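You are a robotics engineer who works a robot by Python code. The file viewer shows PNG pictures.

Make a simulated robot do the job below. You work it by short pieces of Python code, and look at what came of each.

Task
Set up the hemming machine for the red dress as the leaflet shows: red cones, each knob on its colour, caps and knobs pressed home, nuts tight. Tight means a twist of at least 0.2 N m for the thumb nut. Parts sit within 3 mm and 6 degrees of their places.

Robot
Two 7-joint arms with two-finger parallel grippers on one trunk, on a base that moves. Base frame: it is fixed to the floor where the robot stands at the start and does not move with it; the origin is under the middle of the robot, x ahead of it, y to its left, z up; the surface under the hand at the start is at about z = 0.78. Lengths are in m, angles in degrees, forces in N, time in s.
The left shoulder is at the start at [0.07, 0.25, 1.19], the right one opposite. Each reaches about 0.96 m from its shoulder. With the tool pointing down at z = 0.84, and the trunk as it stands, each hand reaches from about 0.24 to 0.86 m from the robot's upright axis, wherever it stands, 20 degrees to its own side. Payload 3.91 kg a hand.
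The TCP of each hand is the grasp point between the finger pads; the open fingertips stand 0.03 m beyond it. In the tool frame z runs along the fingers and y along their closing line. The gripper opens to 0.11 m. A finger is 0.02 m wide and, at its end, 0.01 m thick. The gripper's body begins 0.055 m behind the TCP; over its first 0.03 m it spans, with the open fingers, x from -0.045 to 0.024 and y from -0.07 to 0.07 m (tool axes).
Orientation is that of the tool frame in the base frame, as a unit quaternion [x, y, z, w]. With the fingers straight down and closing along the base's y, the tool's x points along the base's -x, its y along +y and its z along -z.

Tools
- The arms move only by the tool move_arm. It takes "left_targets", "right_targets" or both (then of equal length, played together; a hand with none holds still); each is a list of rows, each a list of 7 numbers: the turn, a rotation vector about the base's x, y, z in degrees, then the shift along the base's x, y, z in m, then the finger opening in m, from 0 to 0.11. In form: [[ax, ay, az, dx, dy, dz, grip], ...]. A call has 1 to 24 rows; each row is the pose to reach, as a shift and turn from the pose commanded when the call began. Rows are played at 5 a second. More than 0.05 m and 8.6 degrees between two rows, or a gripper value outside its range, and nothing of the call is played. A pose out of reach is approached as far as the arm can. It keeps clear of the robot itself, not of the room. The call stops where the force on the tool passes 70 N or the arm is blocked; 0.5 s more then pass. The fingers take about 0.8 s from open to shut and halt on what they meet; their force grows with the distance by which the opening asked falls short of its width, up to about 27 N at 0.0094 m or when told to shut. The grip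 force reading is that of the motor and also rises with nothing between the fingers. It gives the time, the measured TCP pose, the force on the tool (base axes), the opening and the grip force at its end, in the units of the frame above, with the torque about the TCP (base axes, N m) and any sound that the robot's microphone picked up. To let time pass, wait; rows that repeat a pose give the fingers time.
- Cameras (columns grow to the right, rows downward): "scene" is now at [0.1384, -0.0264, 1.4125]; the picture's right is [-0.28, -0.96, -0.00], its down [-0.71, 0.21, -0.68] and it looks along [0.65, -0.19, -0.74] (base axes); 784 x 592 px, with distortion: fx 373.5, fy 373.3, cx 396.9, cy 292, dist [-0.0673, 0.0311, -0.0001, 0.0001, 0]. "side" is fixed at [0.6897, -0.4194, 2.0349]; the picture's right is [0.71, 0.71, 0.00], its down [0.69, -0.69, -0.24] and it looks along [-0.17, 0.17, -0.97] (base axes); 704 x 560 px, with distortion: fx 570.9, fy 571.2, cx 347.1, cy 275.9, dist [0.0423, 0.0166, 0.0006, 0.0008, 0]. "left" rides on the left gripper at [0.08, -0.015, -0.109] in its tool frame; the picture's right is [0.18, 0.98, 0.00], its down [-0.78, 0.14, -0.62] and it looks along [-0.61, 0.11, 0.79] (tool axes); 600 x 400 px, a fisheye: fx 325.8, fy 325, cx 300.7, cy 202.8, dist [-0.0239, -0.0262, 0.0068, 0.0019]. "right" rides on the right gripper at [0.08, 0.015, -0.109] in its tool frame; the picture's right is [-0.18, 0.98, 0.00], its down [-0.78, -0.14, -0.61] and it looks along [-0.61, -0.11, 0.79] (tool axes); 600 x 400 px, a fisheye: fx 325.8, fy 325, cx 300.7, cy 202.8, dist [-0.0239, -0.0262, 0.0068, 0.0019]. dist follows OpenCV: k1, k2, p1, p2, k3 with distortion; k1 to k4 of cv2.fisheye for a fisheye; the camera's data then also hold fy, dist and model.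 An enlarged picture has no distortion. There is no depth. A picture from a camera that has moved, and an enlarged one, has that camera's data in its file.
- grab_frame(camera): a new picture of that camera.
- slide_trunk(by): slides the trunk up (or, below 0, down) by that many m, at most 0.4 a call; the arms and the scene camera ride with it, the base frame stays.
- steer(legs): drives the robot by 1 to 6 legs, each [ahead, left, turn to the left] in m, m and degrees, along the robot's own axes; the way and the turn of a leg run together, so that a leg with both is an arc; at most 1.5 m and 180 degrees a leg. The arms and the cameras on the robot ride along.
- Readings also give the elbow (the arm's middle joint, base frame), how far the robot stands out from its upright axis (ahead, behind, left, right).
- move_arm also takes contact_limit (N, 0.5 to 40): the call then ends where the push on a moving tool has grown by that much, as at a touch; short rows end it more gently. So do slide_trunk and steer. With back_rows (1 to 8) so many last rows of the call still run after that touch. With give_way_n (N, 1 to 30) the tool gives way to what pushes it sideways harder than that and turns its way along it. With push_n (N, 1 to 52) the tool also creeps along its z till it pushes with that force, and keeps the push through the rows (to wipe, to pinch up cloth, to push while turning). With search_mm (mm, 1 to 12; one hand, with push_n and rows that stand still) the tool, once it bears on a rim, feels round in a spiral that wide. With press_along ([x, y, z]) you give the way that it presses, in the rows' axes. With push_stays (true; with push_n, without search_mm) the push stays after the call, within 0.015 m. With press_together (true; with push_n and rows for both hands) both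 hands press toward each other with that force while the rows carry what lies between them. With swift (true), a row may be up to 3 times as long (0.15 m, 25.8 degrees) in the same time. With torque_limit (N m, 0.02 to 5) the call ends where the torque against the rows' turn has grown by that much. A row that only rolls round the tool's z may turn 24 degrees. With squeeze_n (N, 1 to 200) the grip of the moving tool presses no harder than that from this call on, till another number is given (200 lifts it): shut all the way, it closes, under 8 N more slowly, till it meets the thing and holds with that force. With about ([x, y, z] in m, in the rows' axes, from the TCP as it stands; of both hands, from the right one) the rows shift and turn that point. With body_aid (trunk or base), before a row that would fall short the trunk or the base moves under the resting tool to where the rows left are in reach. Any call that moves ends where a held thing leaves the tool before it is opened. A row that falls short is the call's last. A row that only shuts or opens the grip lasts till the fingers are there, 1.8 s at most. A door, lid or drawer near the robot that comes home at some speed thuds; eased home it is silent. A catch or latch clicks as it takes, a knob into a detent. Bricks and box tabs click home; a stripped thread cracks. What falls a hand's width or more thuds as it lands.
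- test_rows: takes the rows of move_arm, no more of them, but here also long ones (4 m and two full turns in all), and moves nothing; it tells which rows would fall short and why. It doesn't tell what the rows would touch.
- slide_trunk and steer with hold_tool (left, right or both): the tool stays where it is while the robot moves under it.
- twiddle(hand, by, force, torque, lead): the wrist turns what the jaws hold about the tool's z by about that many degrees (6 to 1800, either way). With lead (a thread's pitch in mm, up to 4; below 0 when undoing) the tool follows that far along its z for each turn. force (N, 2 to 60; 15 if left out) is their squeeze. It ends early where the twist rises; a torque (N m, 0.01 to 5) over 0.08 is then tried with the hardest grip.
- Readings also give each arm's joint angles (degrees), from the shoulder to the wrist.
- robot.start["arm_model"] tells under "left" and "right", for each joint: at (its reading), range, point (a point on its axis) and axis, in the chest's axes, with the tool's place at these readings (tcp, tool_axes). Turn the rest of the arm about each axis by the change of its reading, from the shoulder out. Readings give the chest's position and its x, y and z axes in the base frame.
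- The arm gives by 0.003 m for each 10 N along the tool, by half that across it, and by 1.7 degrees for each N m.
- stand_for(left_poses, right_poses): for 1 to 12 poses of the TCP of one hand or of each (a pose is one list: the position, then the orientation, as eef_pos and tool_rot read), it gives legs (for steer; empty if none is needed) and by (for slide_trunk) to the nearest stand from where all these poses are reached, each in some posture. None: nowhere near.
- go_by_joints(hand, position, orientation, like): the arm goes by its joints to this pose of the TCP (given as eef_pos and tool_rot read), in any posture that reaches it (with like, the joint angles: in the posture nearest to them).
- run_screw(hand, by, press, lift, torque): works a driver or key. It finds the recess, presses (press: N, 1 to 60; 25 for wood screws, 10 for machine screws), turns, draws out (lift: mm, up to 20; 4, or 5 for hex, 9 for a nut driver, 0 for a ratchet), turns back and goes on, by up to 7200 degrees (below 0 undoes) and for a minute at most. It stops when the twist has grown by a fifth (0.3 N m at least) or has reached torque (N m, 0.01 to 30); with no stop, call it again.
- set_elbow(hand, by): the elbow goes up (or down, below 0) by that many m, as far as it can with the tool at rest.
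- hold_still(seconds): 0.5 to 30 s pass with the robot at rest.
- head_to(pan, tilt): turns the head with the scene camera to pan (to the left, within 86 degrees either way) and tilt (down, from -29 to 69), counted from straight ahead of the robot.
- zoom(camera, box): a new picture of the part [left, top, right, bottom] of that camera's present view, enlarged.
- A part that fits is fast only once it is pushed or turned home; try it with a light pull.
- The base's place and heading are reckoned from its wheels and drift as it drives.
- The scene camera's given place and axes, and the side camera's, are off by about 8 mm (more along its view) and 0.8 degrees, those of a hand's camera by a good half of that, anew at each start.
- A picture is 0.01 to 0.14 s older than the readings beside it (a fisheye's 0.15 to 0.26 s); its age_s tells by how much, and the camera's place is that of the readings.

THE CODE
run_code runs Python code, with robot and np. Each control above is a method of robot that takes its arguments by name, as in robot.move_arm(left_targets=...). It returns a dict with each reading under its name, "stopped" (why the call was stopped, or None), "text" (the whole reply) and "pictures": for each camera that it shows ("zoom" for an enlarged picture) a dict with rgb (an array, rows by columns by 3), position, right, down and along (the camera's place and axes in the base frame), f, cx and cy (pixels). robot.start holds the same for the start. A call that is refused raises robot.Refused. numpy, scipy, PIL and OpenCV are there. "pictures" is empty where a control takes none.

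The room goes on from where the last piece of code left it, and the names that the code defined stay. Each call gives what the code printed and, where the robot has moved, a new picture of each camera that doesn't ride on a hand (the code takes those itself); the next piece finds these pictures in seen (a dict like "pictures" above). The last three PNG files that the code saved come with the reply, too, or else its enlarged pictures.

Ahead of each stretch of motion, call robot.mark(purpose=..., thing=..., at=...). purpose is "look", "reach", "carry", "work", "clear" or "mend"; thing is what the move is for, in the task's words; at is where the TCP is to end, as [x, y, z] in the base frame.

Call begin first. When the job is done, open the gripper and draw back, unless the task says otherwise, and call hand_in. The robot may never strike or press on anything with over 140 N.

Request:
begin()

```text
The code runs in /workdir/runs/start0.
t: 0.0
left_eef_pos: [0.592, 0.0462, 1.1583]
left_tool_rot: [0.0, 1.0, 0.001, -0.001]
left_ft_force: [-0.4, -1.1, 0.4]
left_moment: [0.01, 0.0, 0.01]
left_finger_gap: 0.1097
left_grip_force: 0.0
left_joint angles: [89.3, 18.0, -64.4, 88.7, 88.5, -115.3, 70.3]
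left_elbow: [0.4566, 0.358, 1.1949]
right_eef_pos: [0.446, -0.4155, 1.1351]
right_tool_rot: [-0.001, 1.0, 0.0, 0.0]
right_ft_force: [0.2, -0.4, 0.3]
right_moment: [0.03, 0.04, 0.0]
right_finger_gap: 0.1102
right_grip_force: 0.1
right_joint angles: [72.7, 74.7, -46.9, 118.7, -81.1, 115.1, -135.9]
right_elbow: [0.1877, -0.6337, 1.1682]
trunk travel left (down, up): [-0.625, 0.315]
robot x, y, heading: [-0.0006, 0.0001, 0.0]
stands out: [0.644, 0.29, 0.436, 0.714]
chest position: [0.0044, -0.0017, 1.1893]
chest axes: [[1.0, 0.0, -0.0037], [0.0, 1.0, 0.0014], [0.0037, -0.0014, 1.0]]
head pan, tilt: [-16.3, 47.1]
at 0 s; pictures: scene, side
```

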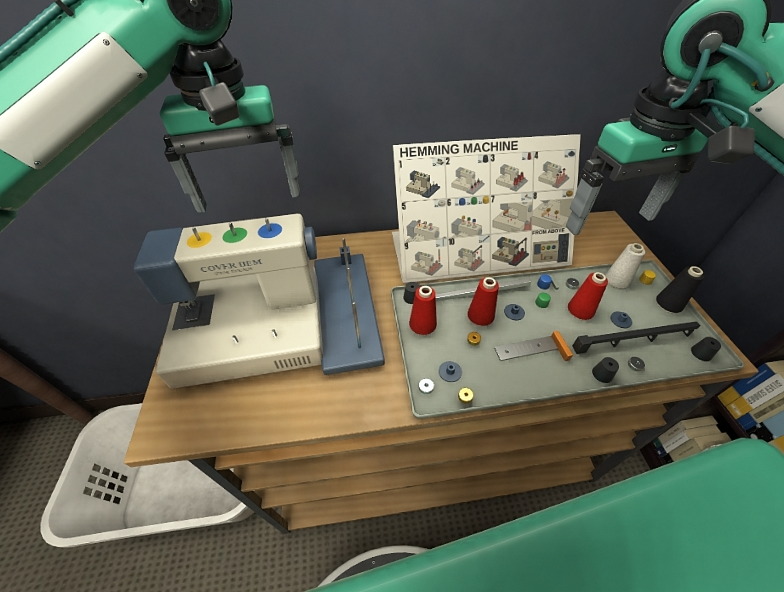

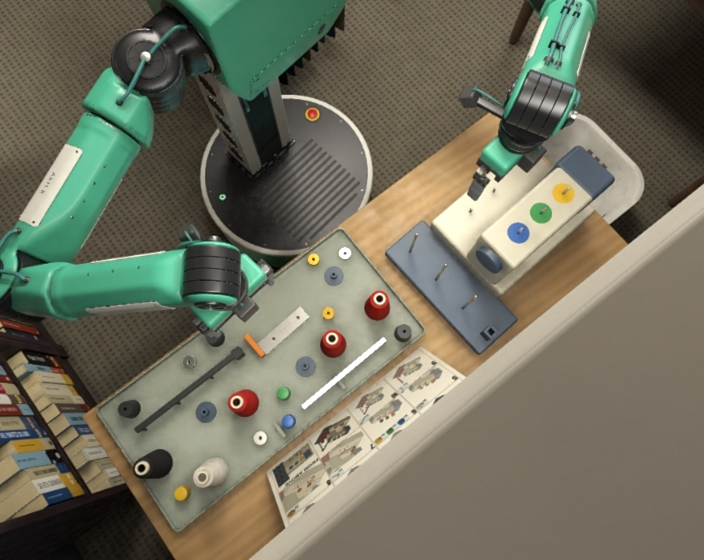

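```python
from PIL import Image
import os
def sv(p,name):
    Image.fromarray(np.asarray(p['rgb']).astype(np.uint8)).save(name)
r=robot.zoom(camera='scene',box=[390,130,590,285]); sv(r['pictures']['zoom'],'leaf.png')
print(r['text'])
print({k:(v if k!='rgb' else v.shape) for k,v in r['pictures']['zoom'].items()})
print(robot.start.keys())
print(robot.start['arm_model'])
```

```text
3.71 times; it has an f, cx and cy of its own
{'position': array([ 0.1384, -0.0264,  1.4125]), 'right': array([-2.812e-01, -9.596e-01, -3.000e-04]), 'down': array([-0.7059,  0.2071, -0.6774]), 'along': array([ 0.6501, -0.1903, -0.7356]), 'f': 1387.1, 'cx': 37.3, 'cy': 617.1, 'age_s': 0.019, 'rgb': (591, 784, 3)}
dict_keys(['stopped', 'text', 't', 'left_eef_pos', 'left_tool_rot', 'left_ft_force', 'left_moment', 'left_finger_gap', 'left_grip_force', 'left_joint angles', 'left_elbow', 'right_eef_pos', 'right_tool_rot', 'right_ft_force', 'right_moment', 'right_finger_gap', 'right_grip_force', 'right_joint angles', 'right_elbow', 'trunk travel left (down, up)', 'robot x, y, heading', 'stands out', 'chest position', 'chest axes', 'head pan, tilt', 'pictures', 'arm_model'])
{'left': {'at': [89.29, 17.96, -64.41, 88.71, 88.49, -115.28, 70.26], 'range': [[-66.0, 170.0], [-23.0, 147.0], [-147.0, 147.0], [2.0, 144.0], [-164.0, 164.0], [-115.0, 115.0], [-172.0, 172.0]], 'point': [[0.0656, 0.1761, 0.0003], [0.0656, 0.2517, 0.0002], [0.1798, 0.2887, -0.0008], [0.4517, 0.3579, 0.0054], [0.5065, 0.2638, 0.0559], [0.5829, 0.0499, 0.1642], [0.5832, 0.0498, 0.1092]], 'axis': [[0.0, -1.0, 0.0014], [0.0087, 0.0014, 1.0], [-0.9512, -0.3084, 0.0087], [0.1254, -0.4121, -0.9025], [-0.3033, 0.8502, -0.4304], [-0.941, -0.3385, -0.0054], [-0.0063, 0.0016, 1.0]], 'slides': [False, False, False, False, False, False, False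], 'tcp': [0.5841, 0.0496, -0.0258], 'tool_axes': [[-1.0, -0.0007, -0.0063], [-0.0007, 1.0, -0.0016], [0.0063, -0.0016, -1.0]]}, 'right': {'at': [72.66, 74.72, -46.89, 118.65, -81.09, 115.13, -135.89], 'range': [[-66.0, 170.0], [-23.0, 147.0], [-147.0, 147.0], [2.0, 144.0], [-164.0, 164.0], [-115.0, 115.0], [-172.0, 172.0]], 'point': [[0.0656, -0.1727, 0.0008], [0.0656, -0.2483, 0.0009], [0.0958, -0.3641, -0.0082], [0.1838, -0.6304, -0.0207], [0.2732, -0.5706, 0.0329], [0.4358, -0.4116, 0.1404], [0.4362, -0.4117, 0.0854]], 'axis': [[0.0, -1.0, 0.0014], [-0.2945, -0.0013, -0.9556], [0.2519, -0.9647, -0.0763], [-0.4149, -0.1789, 0.8921], [0.6465, 0.632, 0.4274], [-0.6968, 0.7172, -0.0067], [0.0068, -0.0027, -1.0]], 'slides': [False, False, False, False, False, False, False], 'tcp': [0.4371, -0.4121, -0.0496], 'tool_axes': [[-1.0, -0.001, -0.0068], [-0.001, 1.0, -0.0027], [0.0068, -0.0027, -1.0]]}}
at 0 s; pictures: leaf.png
```

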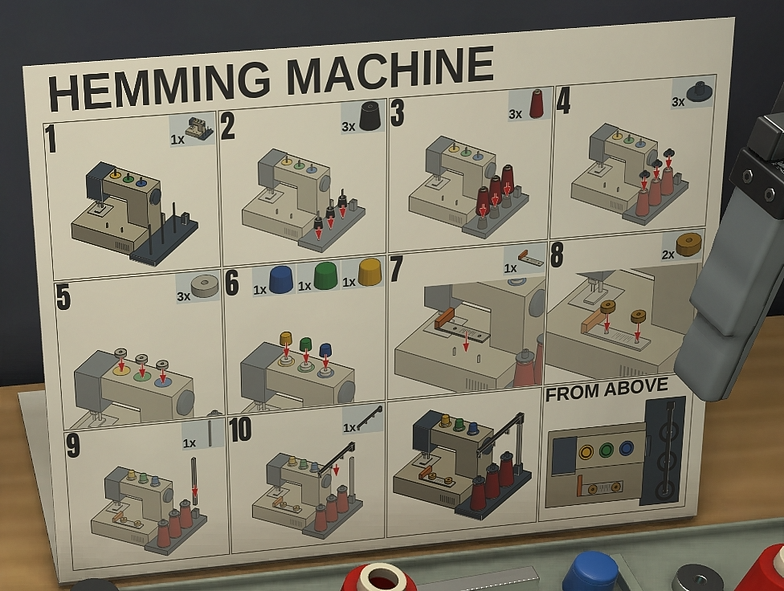

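```python
def zm(cam,box,name=None):
    r=robot.zoom(camera=cam,box=box); p=r['pictures']['zoom']
    if name: sv(p,name)
    return p
zm('scene',[395,150,495,225],'a.png');zm('scene',[485,145,585,220],'b.png');zm('scene',[398,210,498,285],'c.png')
```

```text
at 0 s; pictures: a.png, b.png, c.png
```

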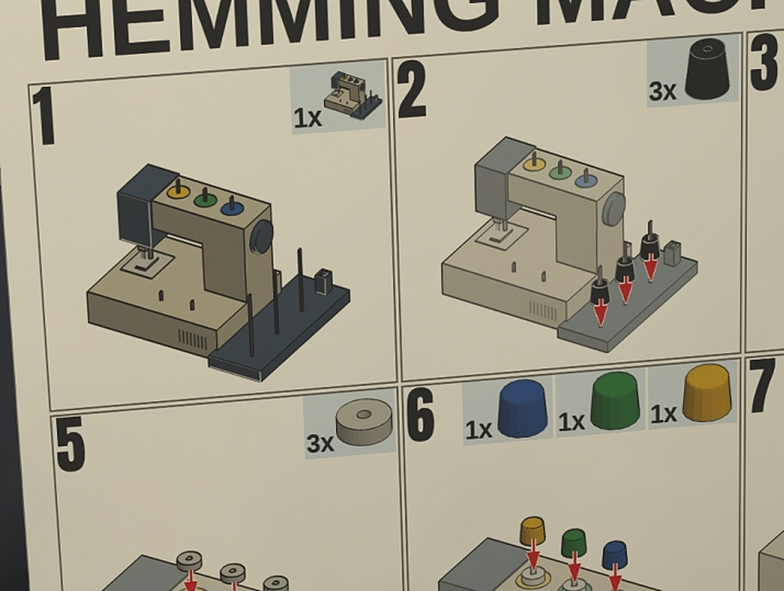

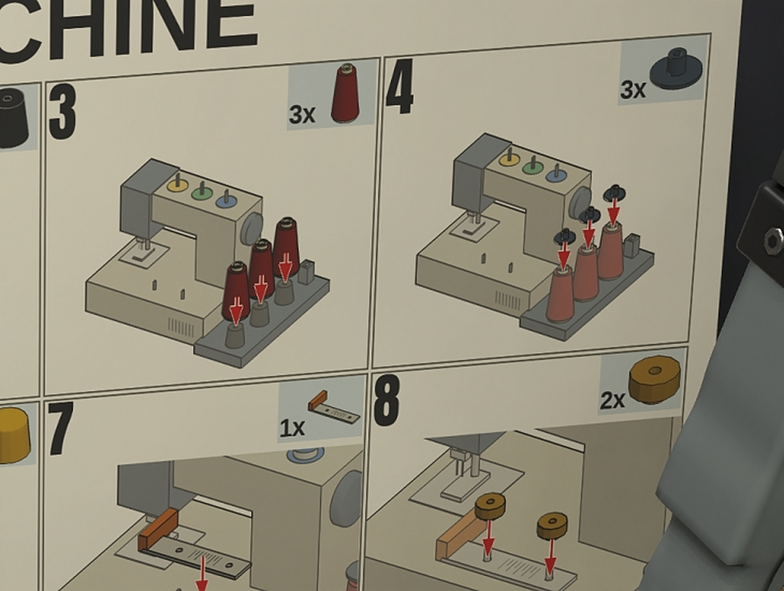

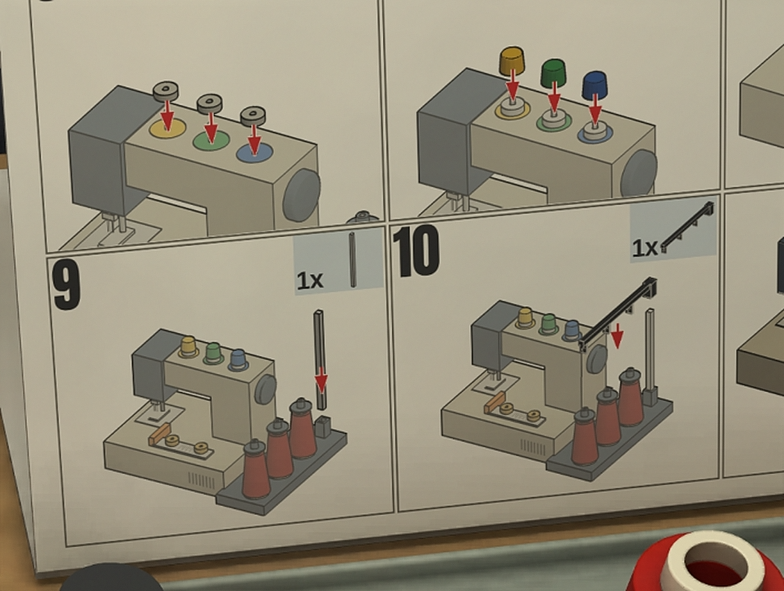

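```python
zm('scene',[485,195,585,275],'a.png');zm('scene',[130,200,400,400],'b.png');zm('scene',[385,230,765,430],'c.png')
```

```text
at 0 s; pictures: a.png, b.png, c.png
```

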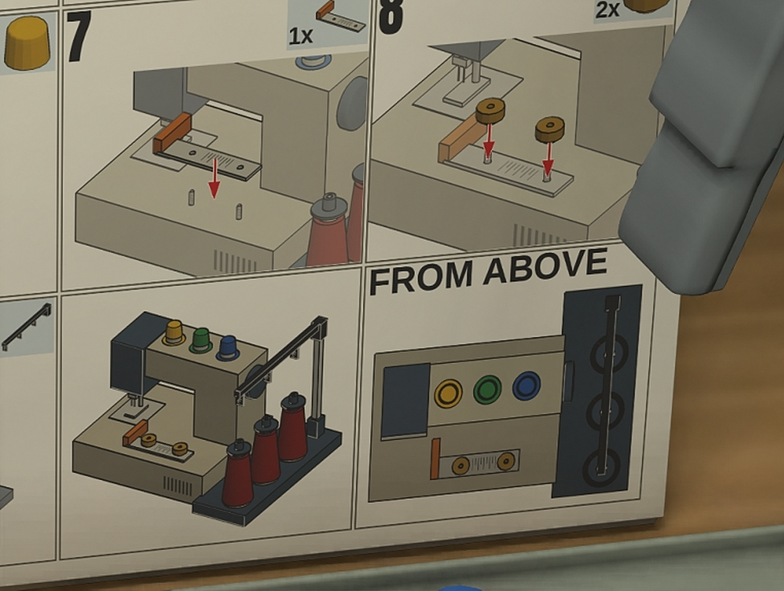

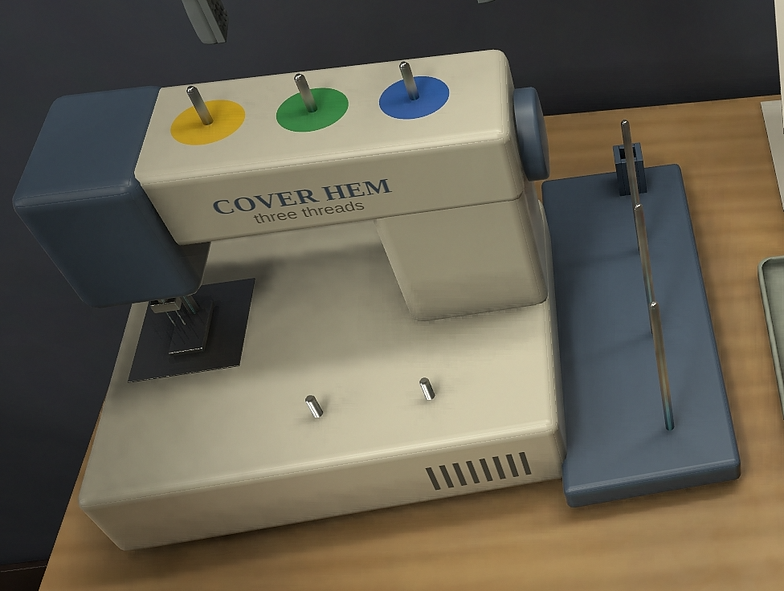

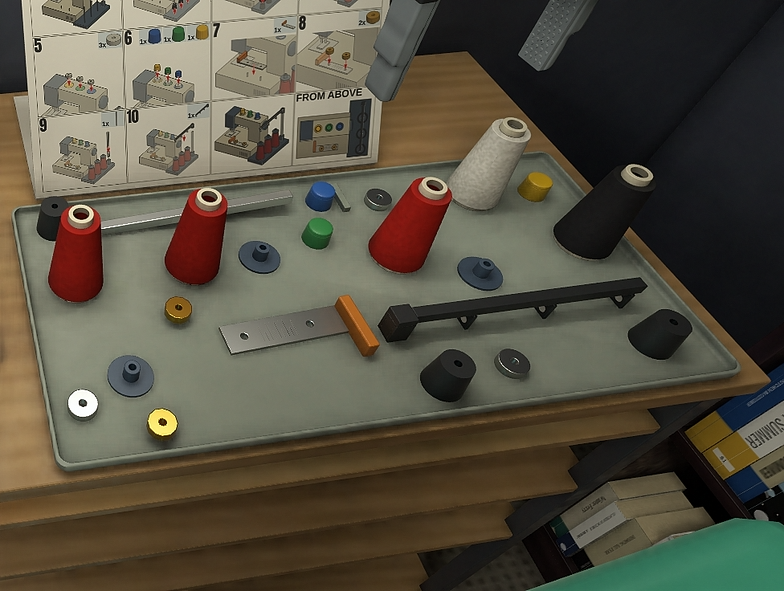

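```python
zm('side',[370,130,630,370],'a.png');zm('side',[230,215,440,425],'b.png');zm('side',[80,320,330,540],'c.png')
```

```text
at 0 s; pictures: a.png, b.png, c.png
```

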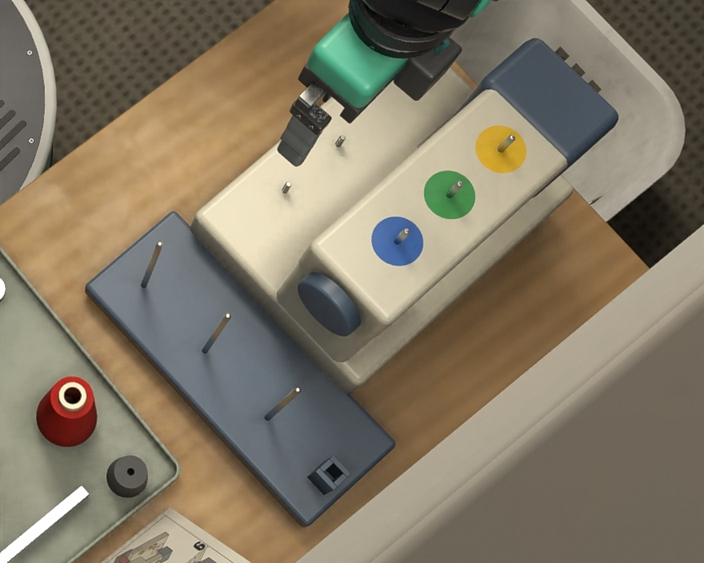

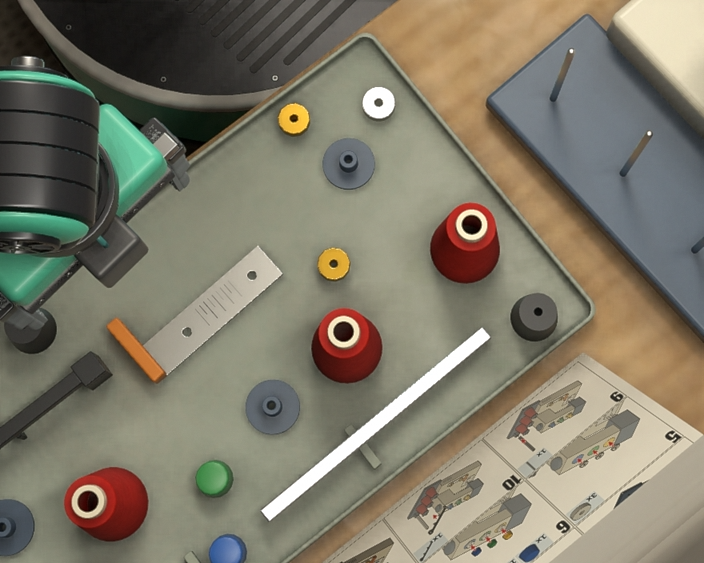

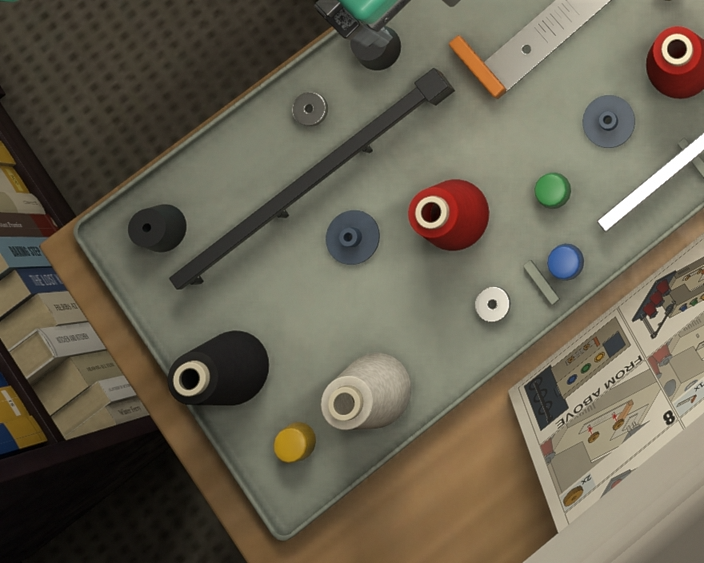

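```python
zm('scene',[395,265,535,370],'a.png');zm('scene',[515,235,655,340],'b.png');zm('scene',[565,290,735,410],'c.png')
```

```text
at 0 s; pictures: a.png, b.png, c.png
```

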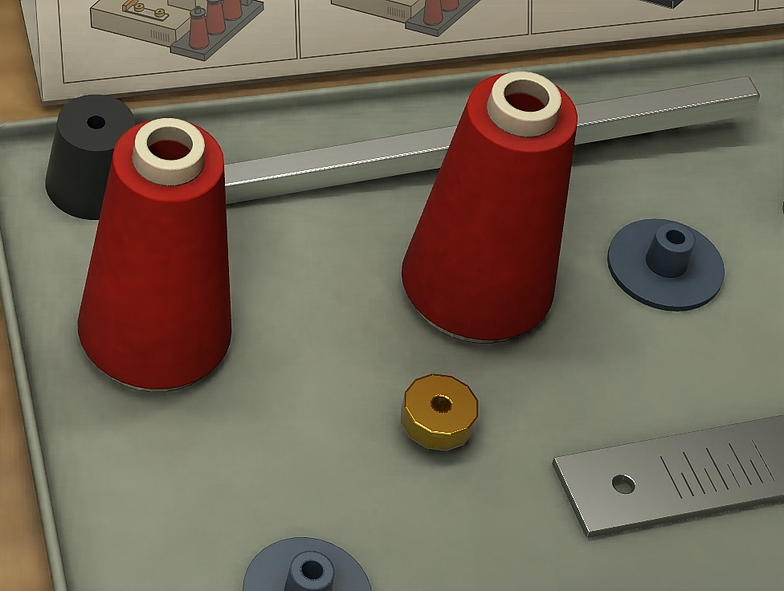

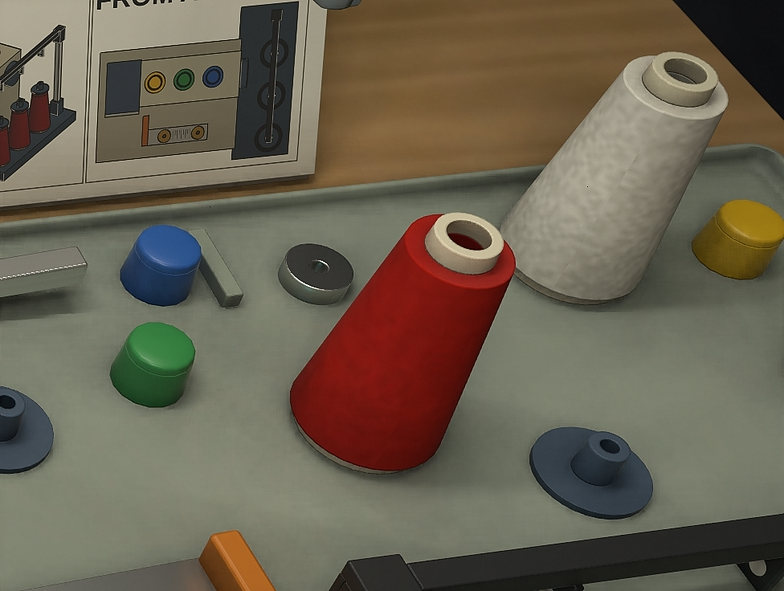

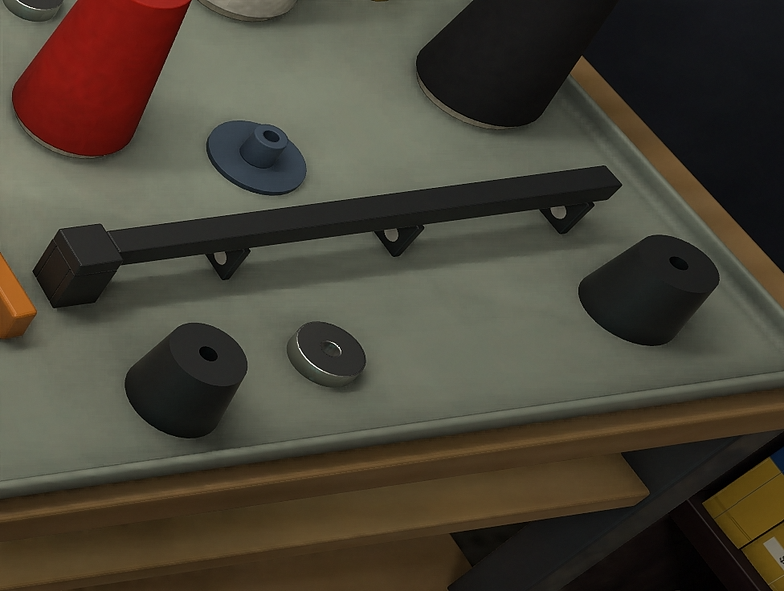

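```python
import cv2, pickle
from scipy.spatial.transform import Rotation as Rot
from scipy.optimize import least_squares
rl=robot.grab_frame(camera='left'); rr=robot.grab_frame(camera='right')
print(rl['text']); print(rr.keys())
for k,r in (('left',rl),('right',rr)):
    p=r['pictures'][k]; print({a:(v if a!='rgb' else v.shape) for a,v in p.items()}); sv(p,k+'.png')
for k,p in robot.start['pictures'].items(): print(k,{a:(v if a!='rgb' else v.shape) for a,v in p.items()})
```

```text
taken
dict_keys(['stopped', 'text', 'taken', 'pictures'])
{'position': array([0.5124, 0.031 , 1.2693]), 'right': array([-0.1795,  0.9838,  0.002 ]), 'down': array([0.7769, 0.1405, 0.6138]), 'along': array([ 0.6036,  0.1118, -0.7894]), 'f': 325.8, 'cx': 300.7, 'cy': 202.8, 'fy': 325.0, 'dist': array([-0.0239, -0.0262,  0.0068,  0.0019]), 'model': 'fisheye', 'age_s': 0.224, 'rgb': (400, 600, 3)}
{'position': array([ 0.3653, -0.4006,  1.2442]), 'right': array([ 0.1779,  0.9841, -0.001 ]), 'down': array([ 0.7766, -0.1397,  0.6142]), 'along': array([ 0.6043, -0.1101, -0.7891]), 'f': 325.8, 'cx': 300.7, 'cy': 202.8, 'fy': 325.0, 'dist': array([-0.0239, -0.0262,  0.0068,  0.0019]), 'model': 'fisheye', 'age_s': 0.241, 'rgb': (400, 600, 3)}
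scene {'position': array([ 0.1384, -0.0264,  1.4125]), 'right': array([-2.812e-01, -9.596e-01, -3.000e-04]), 'down': array([-0.7059,  0.2071, -0.6774]), 'along': array([ 0.6501, -0.1903, -0.7356]), 'f': 373.5, 'cx': 396.9, 'cy': 292.0, 'fy': 373.3, 'dist': array([-0.0673,  0.0311, -0.0001,  0.0001,  0.    ]), 'model': 'radial', 'age_s': 0.019, 'rgb': (592, 784, 3)}
right {'position': array([ 0.3653, -0.4006,  1.2442]), 'right': array([ 0.1779,  0.9841, -0.001 ]), 'down': array([ 0.7766, -0.1397,  0.6142]), 'along': array([ 0.6043, -0.1101, -0.7891]), 'f': 325.8, 'cx': 300.7, 'cy': 202.8, 'fy': 325.0, 'dist': array([-0.0239, -0.0262,  0.0068,  0.0019]), 'model': 'fisheye', 'age_s': 0.241, 'rgb': (400, 600, 3)}
left {'position': array([0.5124, 0.031 , 1.2693]), 'right': array([-0.1795,  0.9838,  0.002 ]), 'down': array([0.7769, 0.1405, 0.6138]), 'along': array([ 0.6036,  0.1118, -0.7894]), 'f': 325.8, 'cx': 300.7, 'cy': 202.8, 'fy': 325.0, 'dist': array([-0.0239, -0.0262,  0.0068,  0.0019]), 'model': 'fisheye', 'age_s': 0.224, 'rgb': (400, 600, 3)}
side {'position': array([ 0.6897, -0.4194,  2.0349]), 'right': array([0.7075, 0.7067, 0.    ]), 'down': array([ 0.6864, -0.6871, -0.2383]), 'along': array([-0.1684,  0.1686, -0.9712]), 'f': 570.9, 'cx': 347.1, 'cy': 275.9, 'fy': 571.2, 'dist': array([0.0423, 0.0166, 0.0006, 0.0008, 0.    ]), 'model': 'radial', 'age_s': 0.023, 'rgb': (560, 704, 3)}
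at 0 s; pictures: left.png, right.png
```

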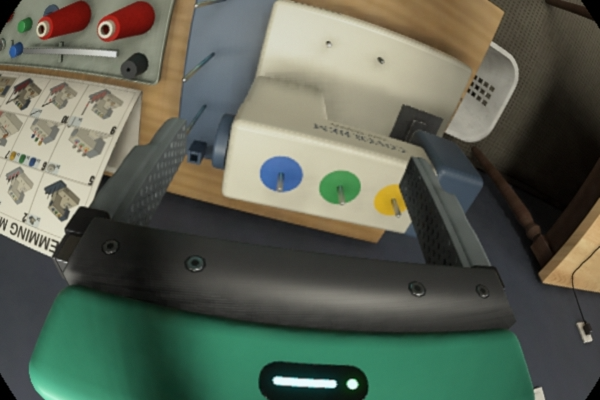

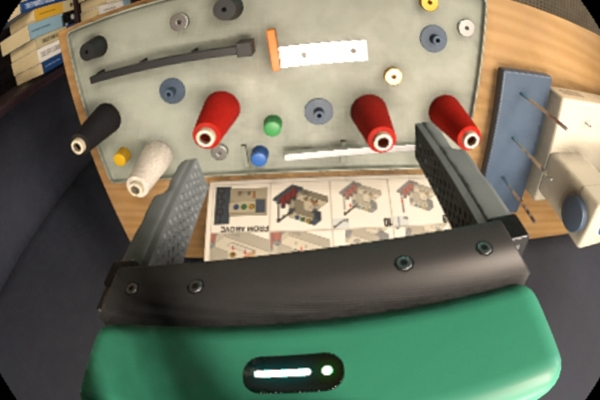

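```python
src=r'''
import numpy as np, cv2, pickle
from PIL import Image, ImageDraw
from scipy.spatial.transform import Rotation as Rot
from scipy.optimize import least_squares
CORR={k:np.zeros(6) for k in ('scene','side','left','right')}
def camRt(p,corr=None):
    R=np.array([p['right'],p['down'],p['along']],float).T
    u,s,vt=np.linalg.svd(R); R=u@vt
    t=np.array(p['position'],float)
    c=CORR[p['cam']] if corr is None else corr
    return R@Rot.from_rotvec(c[:3]).as_matrix(), t+R@c[3:]
def norm_xy(p,uv):
    uv=np.asarray(uv,float).reshape(-1,2)
    K=np.array([[p['f'],0,p['cx']],[0,p.get('fy',p['f']),p['cy']],[0,0,1]])
    if 'dist' not in p: return (uv-[p['cx'],p['cy']])/[K[0,0],K[1,1]]
    if p['model']=='fisheye': return cv2.fisheye.undistortPoints(uv.reshape(-1,1,2),K,np.array(p['dist'])).reshape(-1,2)
    return cv2.undistortPoints(uv.reshape(-1,1,2),K,np.array(p['dist'])).reshape(-1,2)
def proj(p,P,corr=None):
    R,t=camRt(p,corr); P=np.asarray(P,float); X=(P.reshape(-1,3)-t)@R
    K=np.array([[p['f'],0,p['cx']],[0,p.get('fy',p['f']),p['cy']],[0,0,1]])
    if 'dist' not in p: o=X[:,:2]/X[:,2:]*[K[0,0],K[1,1]]+[p['cx'],p['cy']]
    elif p['model']=='fisheye': o=cv2.fisheye.projectPoints(X.reshape(-1,1,3),np.zeros(3),np.zeros(3),K,np.array(p['dist']))[0].reshape(-1,2)
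    else: o=cv2.projectPoints(X,np.zeros(3),np.zeros(3),K,np.array(p['dist']))[0].reshape(-1,2)
    return o[0] if P.ndim==1 else o
def ray(p,uv,corr=None):
    R,t=camRt(p,corr); n=norm_xy(p,uv)[0]; d=R@np.array([n[0],n[1],1.]); return t,d/np.linalg.norm(d)
def onz(p,uv,z):
    t,d=ray(p,uv); return t+d*(z-t[2])/d[2]
def tri(obs):
    A=np.zeros((3,3));b=np.zeros(3);L=[]
    for p,uv in obs:
        t,d=ray(p,uv);M=np.eye(3)-np.outer(d,d);A+=M;b+=M@t;L.append((M,t))
    X=np.linalg.solve(A,b); return X,[round(1000*np.linalg.norm(M@(X-t)),1) for M,t in L]
def sv(p,name):
    Image.fromarray(np.asarray(p['rgb'] if isinstance(p,dict) else p).astype(np.uint8)).save(name)
def gf(cam):
    p=robot.grab_frame(camera=cam)['pictures'][cam]; p['cam']=cam; return p
def zm(cam,box,name=None):
    p=robot.zoom(camera=cam,box=[int(round(b)) for b in box])['pictures']['zoom']; p['cam']=cam
    if name: sv(p,name)
    return p
SIZE={'scene':(784,592),'side':(704,560),'left':(600,400),'right':(600,400)}
def zat(cam,P,k=6,name=None,full=None):
    f=full or gf(cam); u,v=proj(f,P); W,H=SIZE[cam]; w,h=W/k,H/k
    l=min(max(u-w/2,0),W-w); t=min(max(v-h/2,0),H-h)
    return zm(cam,[l,t,l+w,t+h],name)
'''
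open('lib.py','w').write(src); exec(src)
np.set_printoptions(precision=4,suppress=True,linewidth=160)
F0={k:gf(k) for k in SIZE}
rough={
'hA':{'scene':(410,286),'side':(404,331),'left':(131,69)},
'hB':{'scene':(607,363),'right':(226,8)},
'hC':{'scene':(711,342),'side':(132,410),'right':(88,47)},
'c1':{'scene':(425,290),'side':(380,299),'right':(470,141),'left':(106,32)},
'c2':{'scene':(490,282),'side':(332,338),'right':(382,143),'left':(44,30)},
'c3':{'scene':(600,277),'side':(236,403),'right':(204,138)},
'p1':{'scene':(355,304),'side':(417,232),'right':(521,93)},
'p2':{'scene':(349,270),'side':(446,263),'right':(513,139),'left':(184,80)},
'p3':{'scene':(345,241),'side':(477,295),'right':(504,177)},
'ky':{'scene':(196,229),'side':(570,190),'left':(398,213)},
'kg':{'scene':(233,224),'side':(543,210),'left':(342,203)},
'kb':{'scene':(269,220),'side':(520,229),'left':(280,189)},
's1':{'scene':(234,336),'side':(498,189),'left':(381,61)},
's2':{'scene':(273,331),'side':(471,209),'left':(329,45)},
'd1':{'scene':(427,385),'side':(345,253),'right':(466,27)},
'd2':{'scene':(637,363),'side':(190,362),'right':(180,21)},
'd3':{'scene':(573,283),'side':(260,438),'right':(219,152)},
'n1':{'scene':(466,394),'side':(314,259),'right':(430,3)},
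'n2':{'scene':(474,337),'side':(329,313),'right':(394,76)},
'cap1':{'scene':(451,367),'side':(334,274),'right':(436,40)},
'cap2':{'scene':(516,309),'side':(305,365),'right':(319,114)},
'cap3':{'scene':(623,317),'side':(204,412),'right':(170,93)},
'Ky':{'scene':(650,274),'side':(181,494),'right':(121,158)},
'Kg':{'scene':(544,297),'side':(283,393),'right':(273,128)},
'Kb':{'scene':(546,279),'side':(288,421),'right':(259,158)},
'g1':{'scene':(508,352),'side':(300,319),'right':(353,50)},
'g2':{'scene':(541,344),'side':(276,338),'right':(305,55)},
}
P0={}
for n,o in rough.items():
    X,e=tri([(F0[c],uv) for c,uv in o.items()]); P0[n]=X; print(n,X,e)
```

```text
hA [ 0.6511 -0.2061  0.8316] [np.float64(7.2), np.float64(4.2), np.float64(8.3)]
hB [ 0.3685 -0.4909  0.84  ] [np.float64(2.6), np.float64(2.6)]
hC [ 0.3553 -0.7225  0.8229] [np.float64(7.6), np.float64(11.6), np.float64(11.7)]
c1 [ 0.5749 -0.2091  0.8965] [np.float64(7.3), np.float64(1.2), np.float64(5.0), np.float64(3.8)]
c2 [ 0.5617 -0.3337  0.895 ] [np.float64(7.8), np.float64(0.7), np.float64(2.7), np.float64(6.2)]
c3 [ 0.5165 -0.5524  0.8965] [np.float64(4.2), np.float64(2.8), np.float64(5.9)]
p1 [ 0.5367 -0.0812  0.8998] [np.float64(36.5), np.float64(27.7), np.float64(49.8)]
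p2 [ 0.6237 -0.086   0.8991] [np.float64(36.1), np.float64(26.3), np.float64(54.9), np.float64(11.3)]
p3 [ 0.7029 -0.089   0.8944] [np.float64(43.7), np.float64(25.3), np.float64(56.8)]
ky [0.6903 0.1567 1.0403] [np.float64(4.4), np.float64(3.7), np.float64(5.8)]
kg [0.6823 0.0955 1.0432] [np.float64(3.3), np.float64(2.0), np.float64(4.7)]
kb [0.6774 0.0387 1.042 ] [np.float64(4.0), np.float64(1.3), np.float64(5.0)]
s1 [0.5805 0.141  0.8882] [np.float64(1.8), np.float64(4.0), np.float64(4.5)]
s2 [0.573  0.073  0.8863] [np.float64(1.8), np.float64(2.9), np.float64(3.3)]
d1 [ 0.4359 -0.1725  0.8056] [np.float64(4.5), np.float64(0.5), np.float64(4.7)]
d2 [ 0.3683 -0.5746  0.7994] [np.float64(3.3), np.float64(3.9), np.float64(6.0)]
d3 [ 0.5886 -0.5771  0.7994] [np.float64(5.3), np.float64(3.5), np.float64(7.0)]
n1 [ 0.3984 -0.2312  0.8116] [np.float64(3.1), np.float64(0.6), np.float64(2.7)]
n2 [ 0.5063 -0.2935  0.811 ] [np.float64(3.9), np.float64(2.0), np.float64(5.6)]
cap1 [ 0.4545 -0.2255  0.8129] [np.float64(4.5), np.float64(0.8), np.float64(4.9)]
cap2 [ 0.5493 -0.4079  0.8102] [np.float64(3.1), np.float64(2.4), np.float64(4.9)]
cap3 [ 0.4694 -0.6217  0.8026] [np.float64(3.6), np.float64(2.8), np.float64(5.9)]
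Ky [ 0.555  -0.7597  0.8079] [np.float64(8.5), np.float64(4.1), np.float64(9.6)]
Kg [ 0.5584 -0.4792  0.8146] [np.float64(4.1), np.float64(3.1), np.float64(6.6)]
Kb [ 0.6059 -0.5121  0.8133] [np.float64(5.4), np.float64(3.6), np.float64(7.4)]
g1 [ 0.4657 -0.3469  0.7962] [np.float64(3.2), np.float64(4.9), np.float64(5.9)]
g2 [ 0.4603 -0.4133  0.8049] [np.float64(3.7), np.float64(5.2), np.float64(4.9)]
at 0 s; pictures: none, as the robot has not moved
```

```python
rough['p1']['right']=(566,128); rough['p2']['right']=(545,170); rough['p3']['right']=(533,221)
rough['p2']['left']=(184,80); rough['p3']['left']=(186,131)
for n in ('p1','p2','p3'):
    X,e=tri([(F0[c],uv) for c,uv in rough[n].items() if c!='left']); P0[n]=X; print(n,X,e, proj(F0['left'],X))
src2=r'''
def crop_at(cam,full,uv,half=66,k=6):
    W,H=SIZE[cam]; w,h=W/k,H/k; u,v=uv
    l=min(max(u-w/2,0),W-w); t=min(max(v-h/2,0),H-h)
    z=zm(cam,[l,t,l+w,t+h])
    n=norm_xy(full,uv)[0]; c=n*z['f']+[z['cx'],z['cy']]
    return subpic(z,c,half)
def subpic(z,c,half):
    x0,y0=int(round(c[0]))-half,int(round(c[1]))-half
    im=Image.fromarray(np.asarray(z['rgb']).astype(np.uint8)).crop((x0,y0,x0+2*half,y0+2*half))
    q=dict(z); q['rgb']=np.array(im); q['cx']=z['cx']-x0; q['cy']=z['cy']-y0
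    return q
def montage(items,name,cols=6,scale=1.0,marks=None,ticks=True):
    s=int(items[0][1]['rgb'].shape[0]*scale); rows=(len(items)+cols-1)//cols
    M=Image.new('RGB',(cols*s,rows*s)); 
    for i,(lab,q) in enumerate(items):
        im=Image.fromarray(q['rgb']).resize((s,s),Image.BICUBIC); d=ImageDraw.Draw(im); d.text((3,2),lab,fill=(0,255,255))
        if marks and lab in marks:
            for m in np.asarray(marks[lab]).reshape(-1,2):
                x,y=(m+0.5)*scale-0.5; d.line([x-4,y,x+4,y],fill=(255,0,255)); d.line([x,y-4,x,y+4],fill=(255,0,255))
        d.rectangle([0,0,s-1,s-1],outline=(0,0,0))
        M.paste(im,((i%cols)*s,(i//cols)*s))
    M.save(name)
'''
open('lib.py','a').write(src2); exec(src2)
C0={}
for cam in ('scene','side','right','left'):
    for n,o in rough.items():
        if cam in o: C0[(cam,n)]=crop_at(cam,F0[cam],o[cam],half=50)
for cam in ('scene','side','right'):
    montage([(n,q) for (c,n),q in C0.items() if c==cam],cam+'_m.png',cols=6,scale=2)
```

```text
p1 [ 0.5377 -0.0722  0.9462] [np.float64(4.9), np.float64(4.5), np.float64(6.1)] [191.4486   5.4531]
p2 [ 0.6208 -0.0783  0.935 ] [np.float64(12.0), np.float64(7.5), np.float64(14.2)] [183.1711  77.6516]
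p3 [ 0.7065 -0.0846  0.9412] [np.float64(6.3), np.float64(6.8), np.float64(7.5)] [175.5703 146.8588]
at 0 s; pictures: scene_m.png, side_m.png, right_m.png
```

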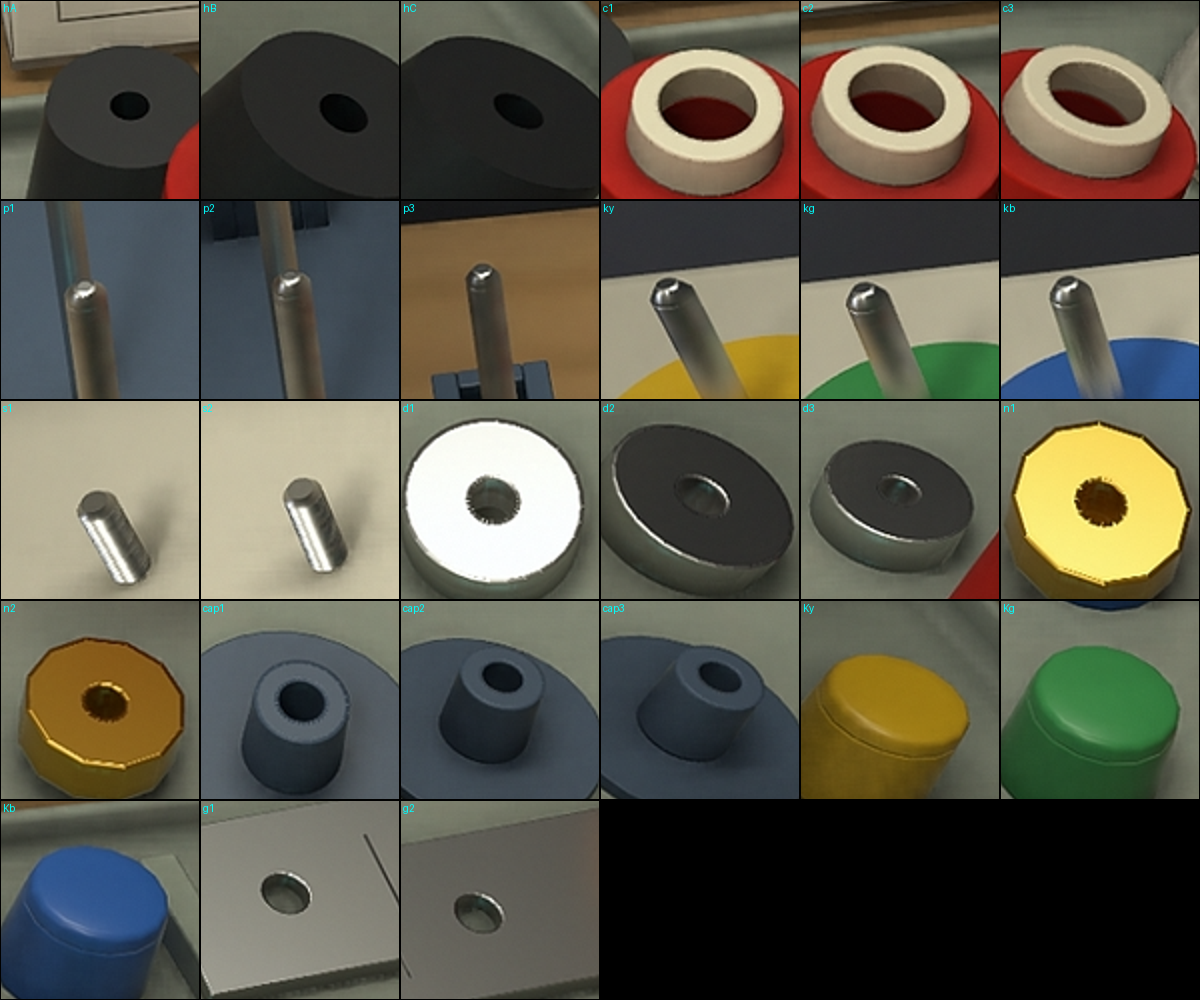

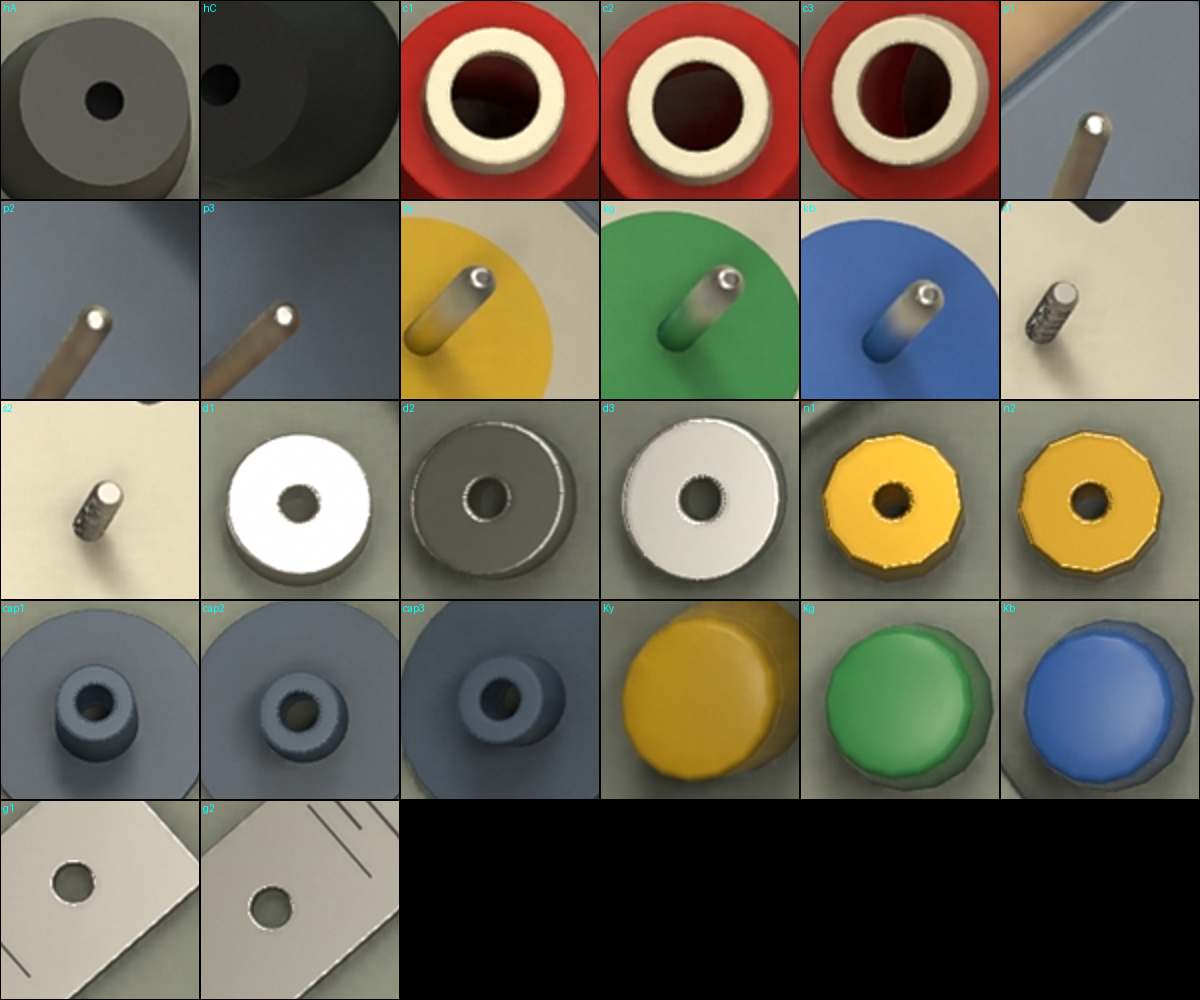

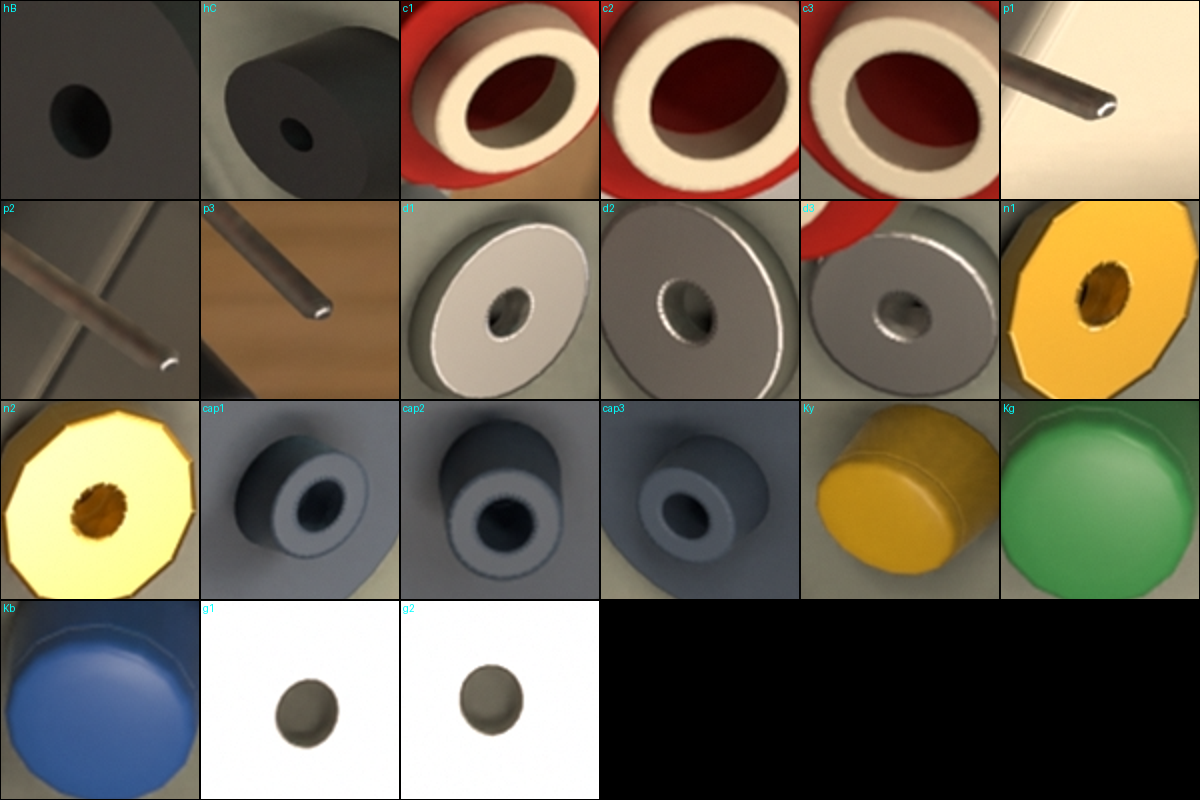

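```python
for n in ('p1','p2','p3','hA'):
    if n!='hA': 
        uv=proj(F0['left'],P0[n]); C0[('left',n)]=crop_at('left',F0['left'],uv,half=50)
montage([(n,q) for (c,n),q in C0.items() if c=='left'],'left_m.png',cols=6,scale=2)
q=C0[('right','p3')]; print({a:v for a,v in q.items() if a!='rgb'})
```

```text
{'position': array([ 0.3653, -0.4006,  1.2442]), 'right': array([ 0.1779,  0.9841, -0.001 ]), 'down': array([ 0.7766, -0.1397,  0.6142]), 'along': array([ 0.6043, -0.1101, -0.7891]), 'f': 948.4, 'cx': -794.3, 'cy': -16.400000000000006, 'age_s': 0.241, 'cam': 'right'}
at 0 s; pictures: left_m.png
```

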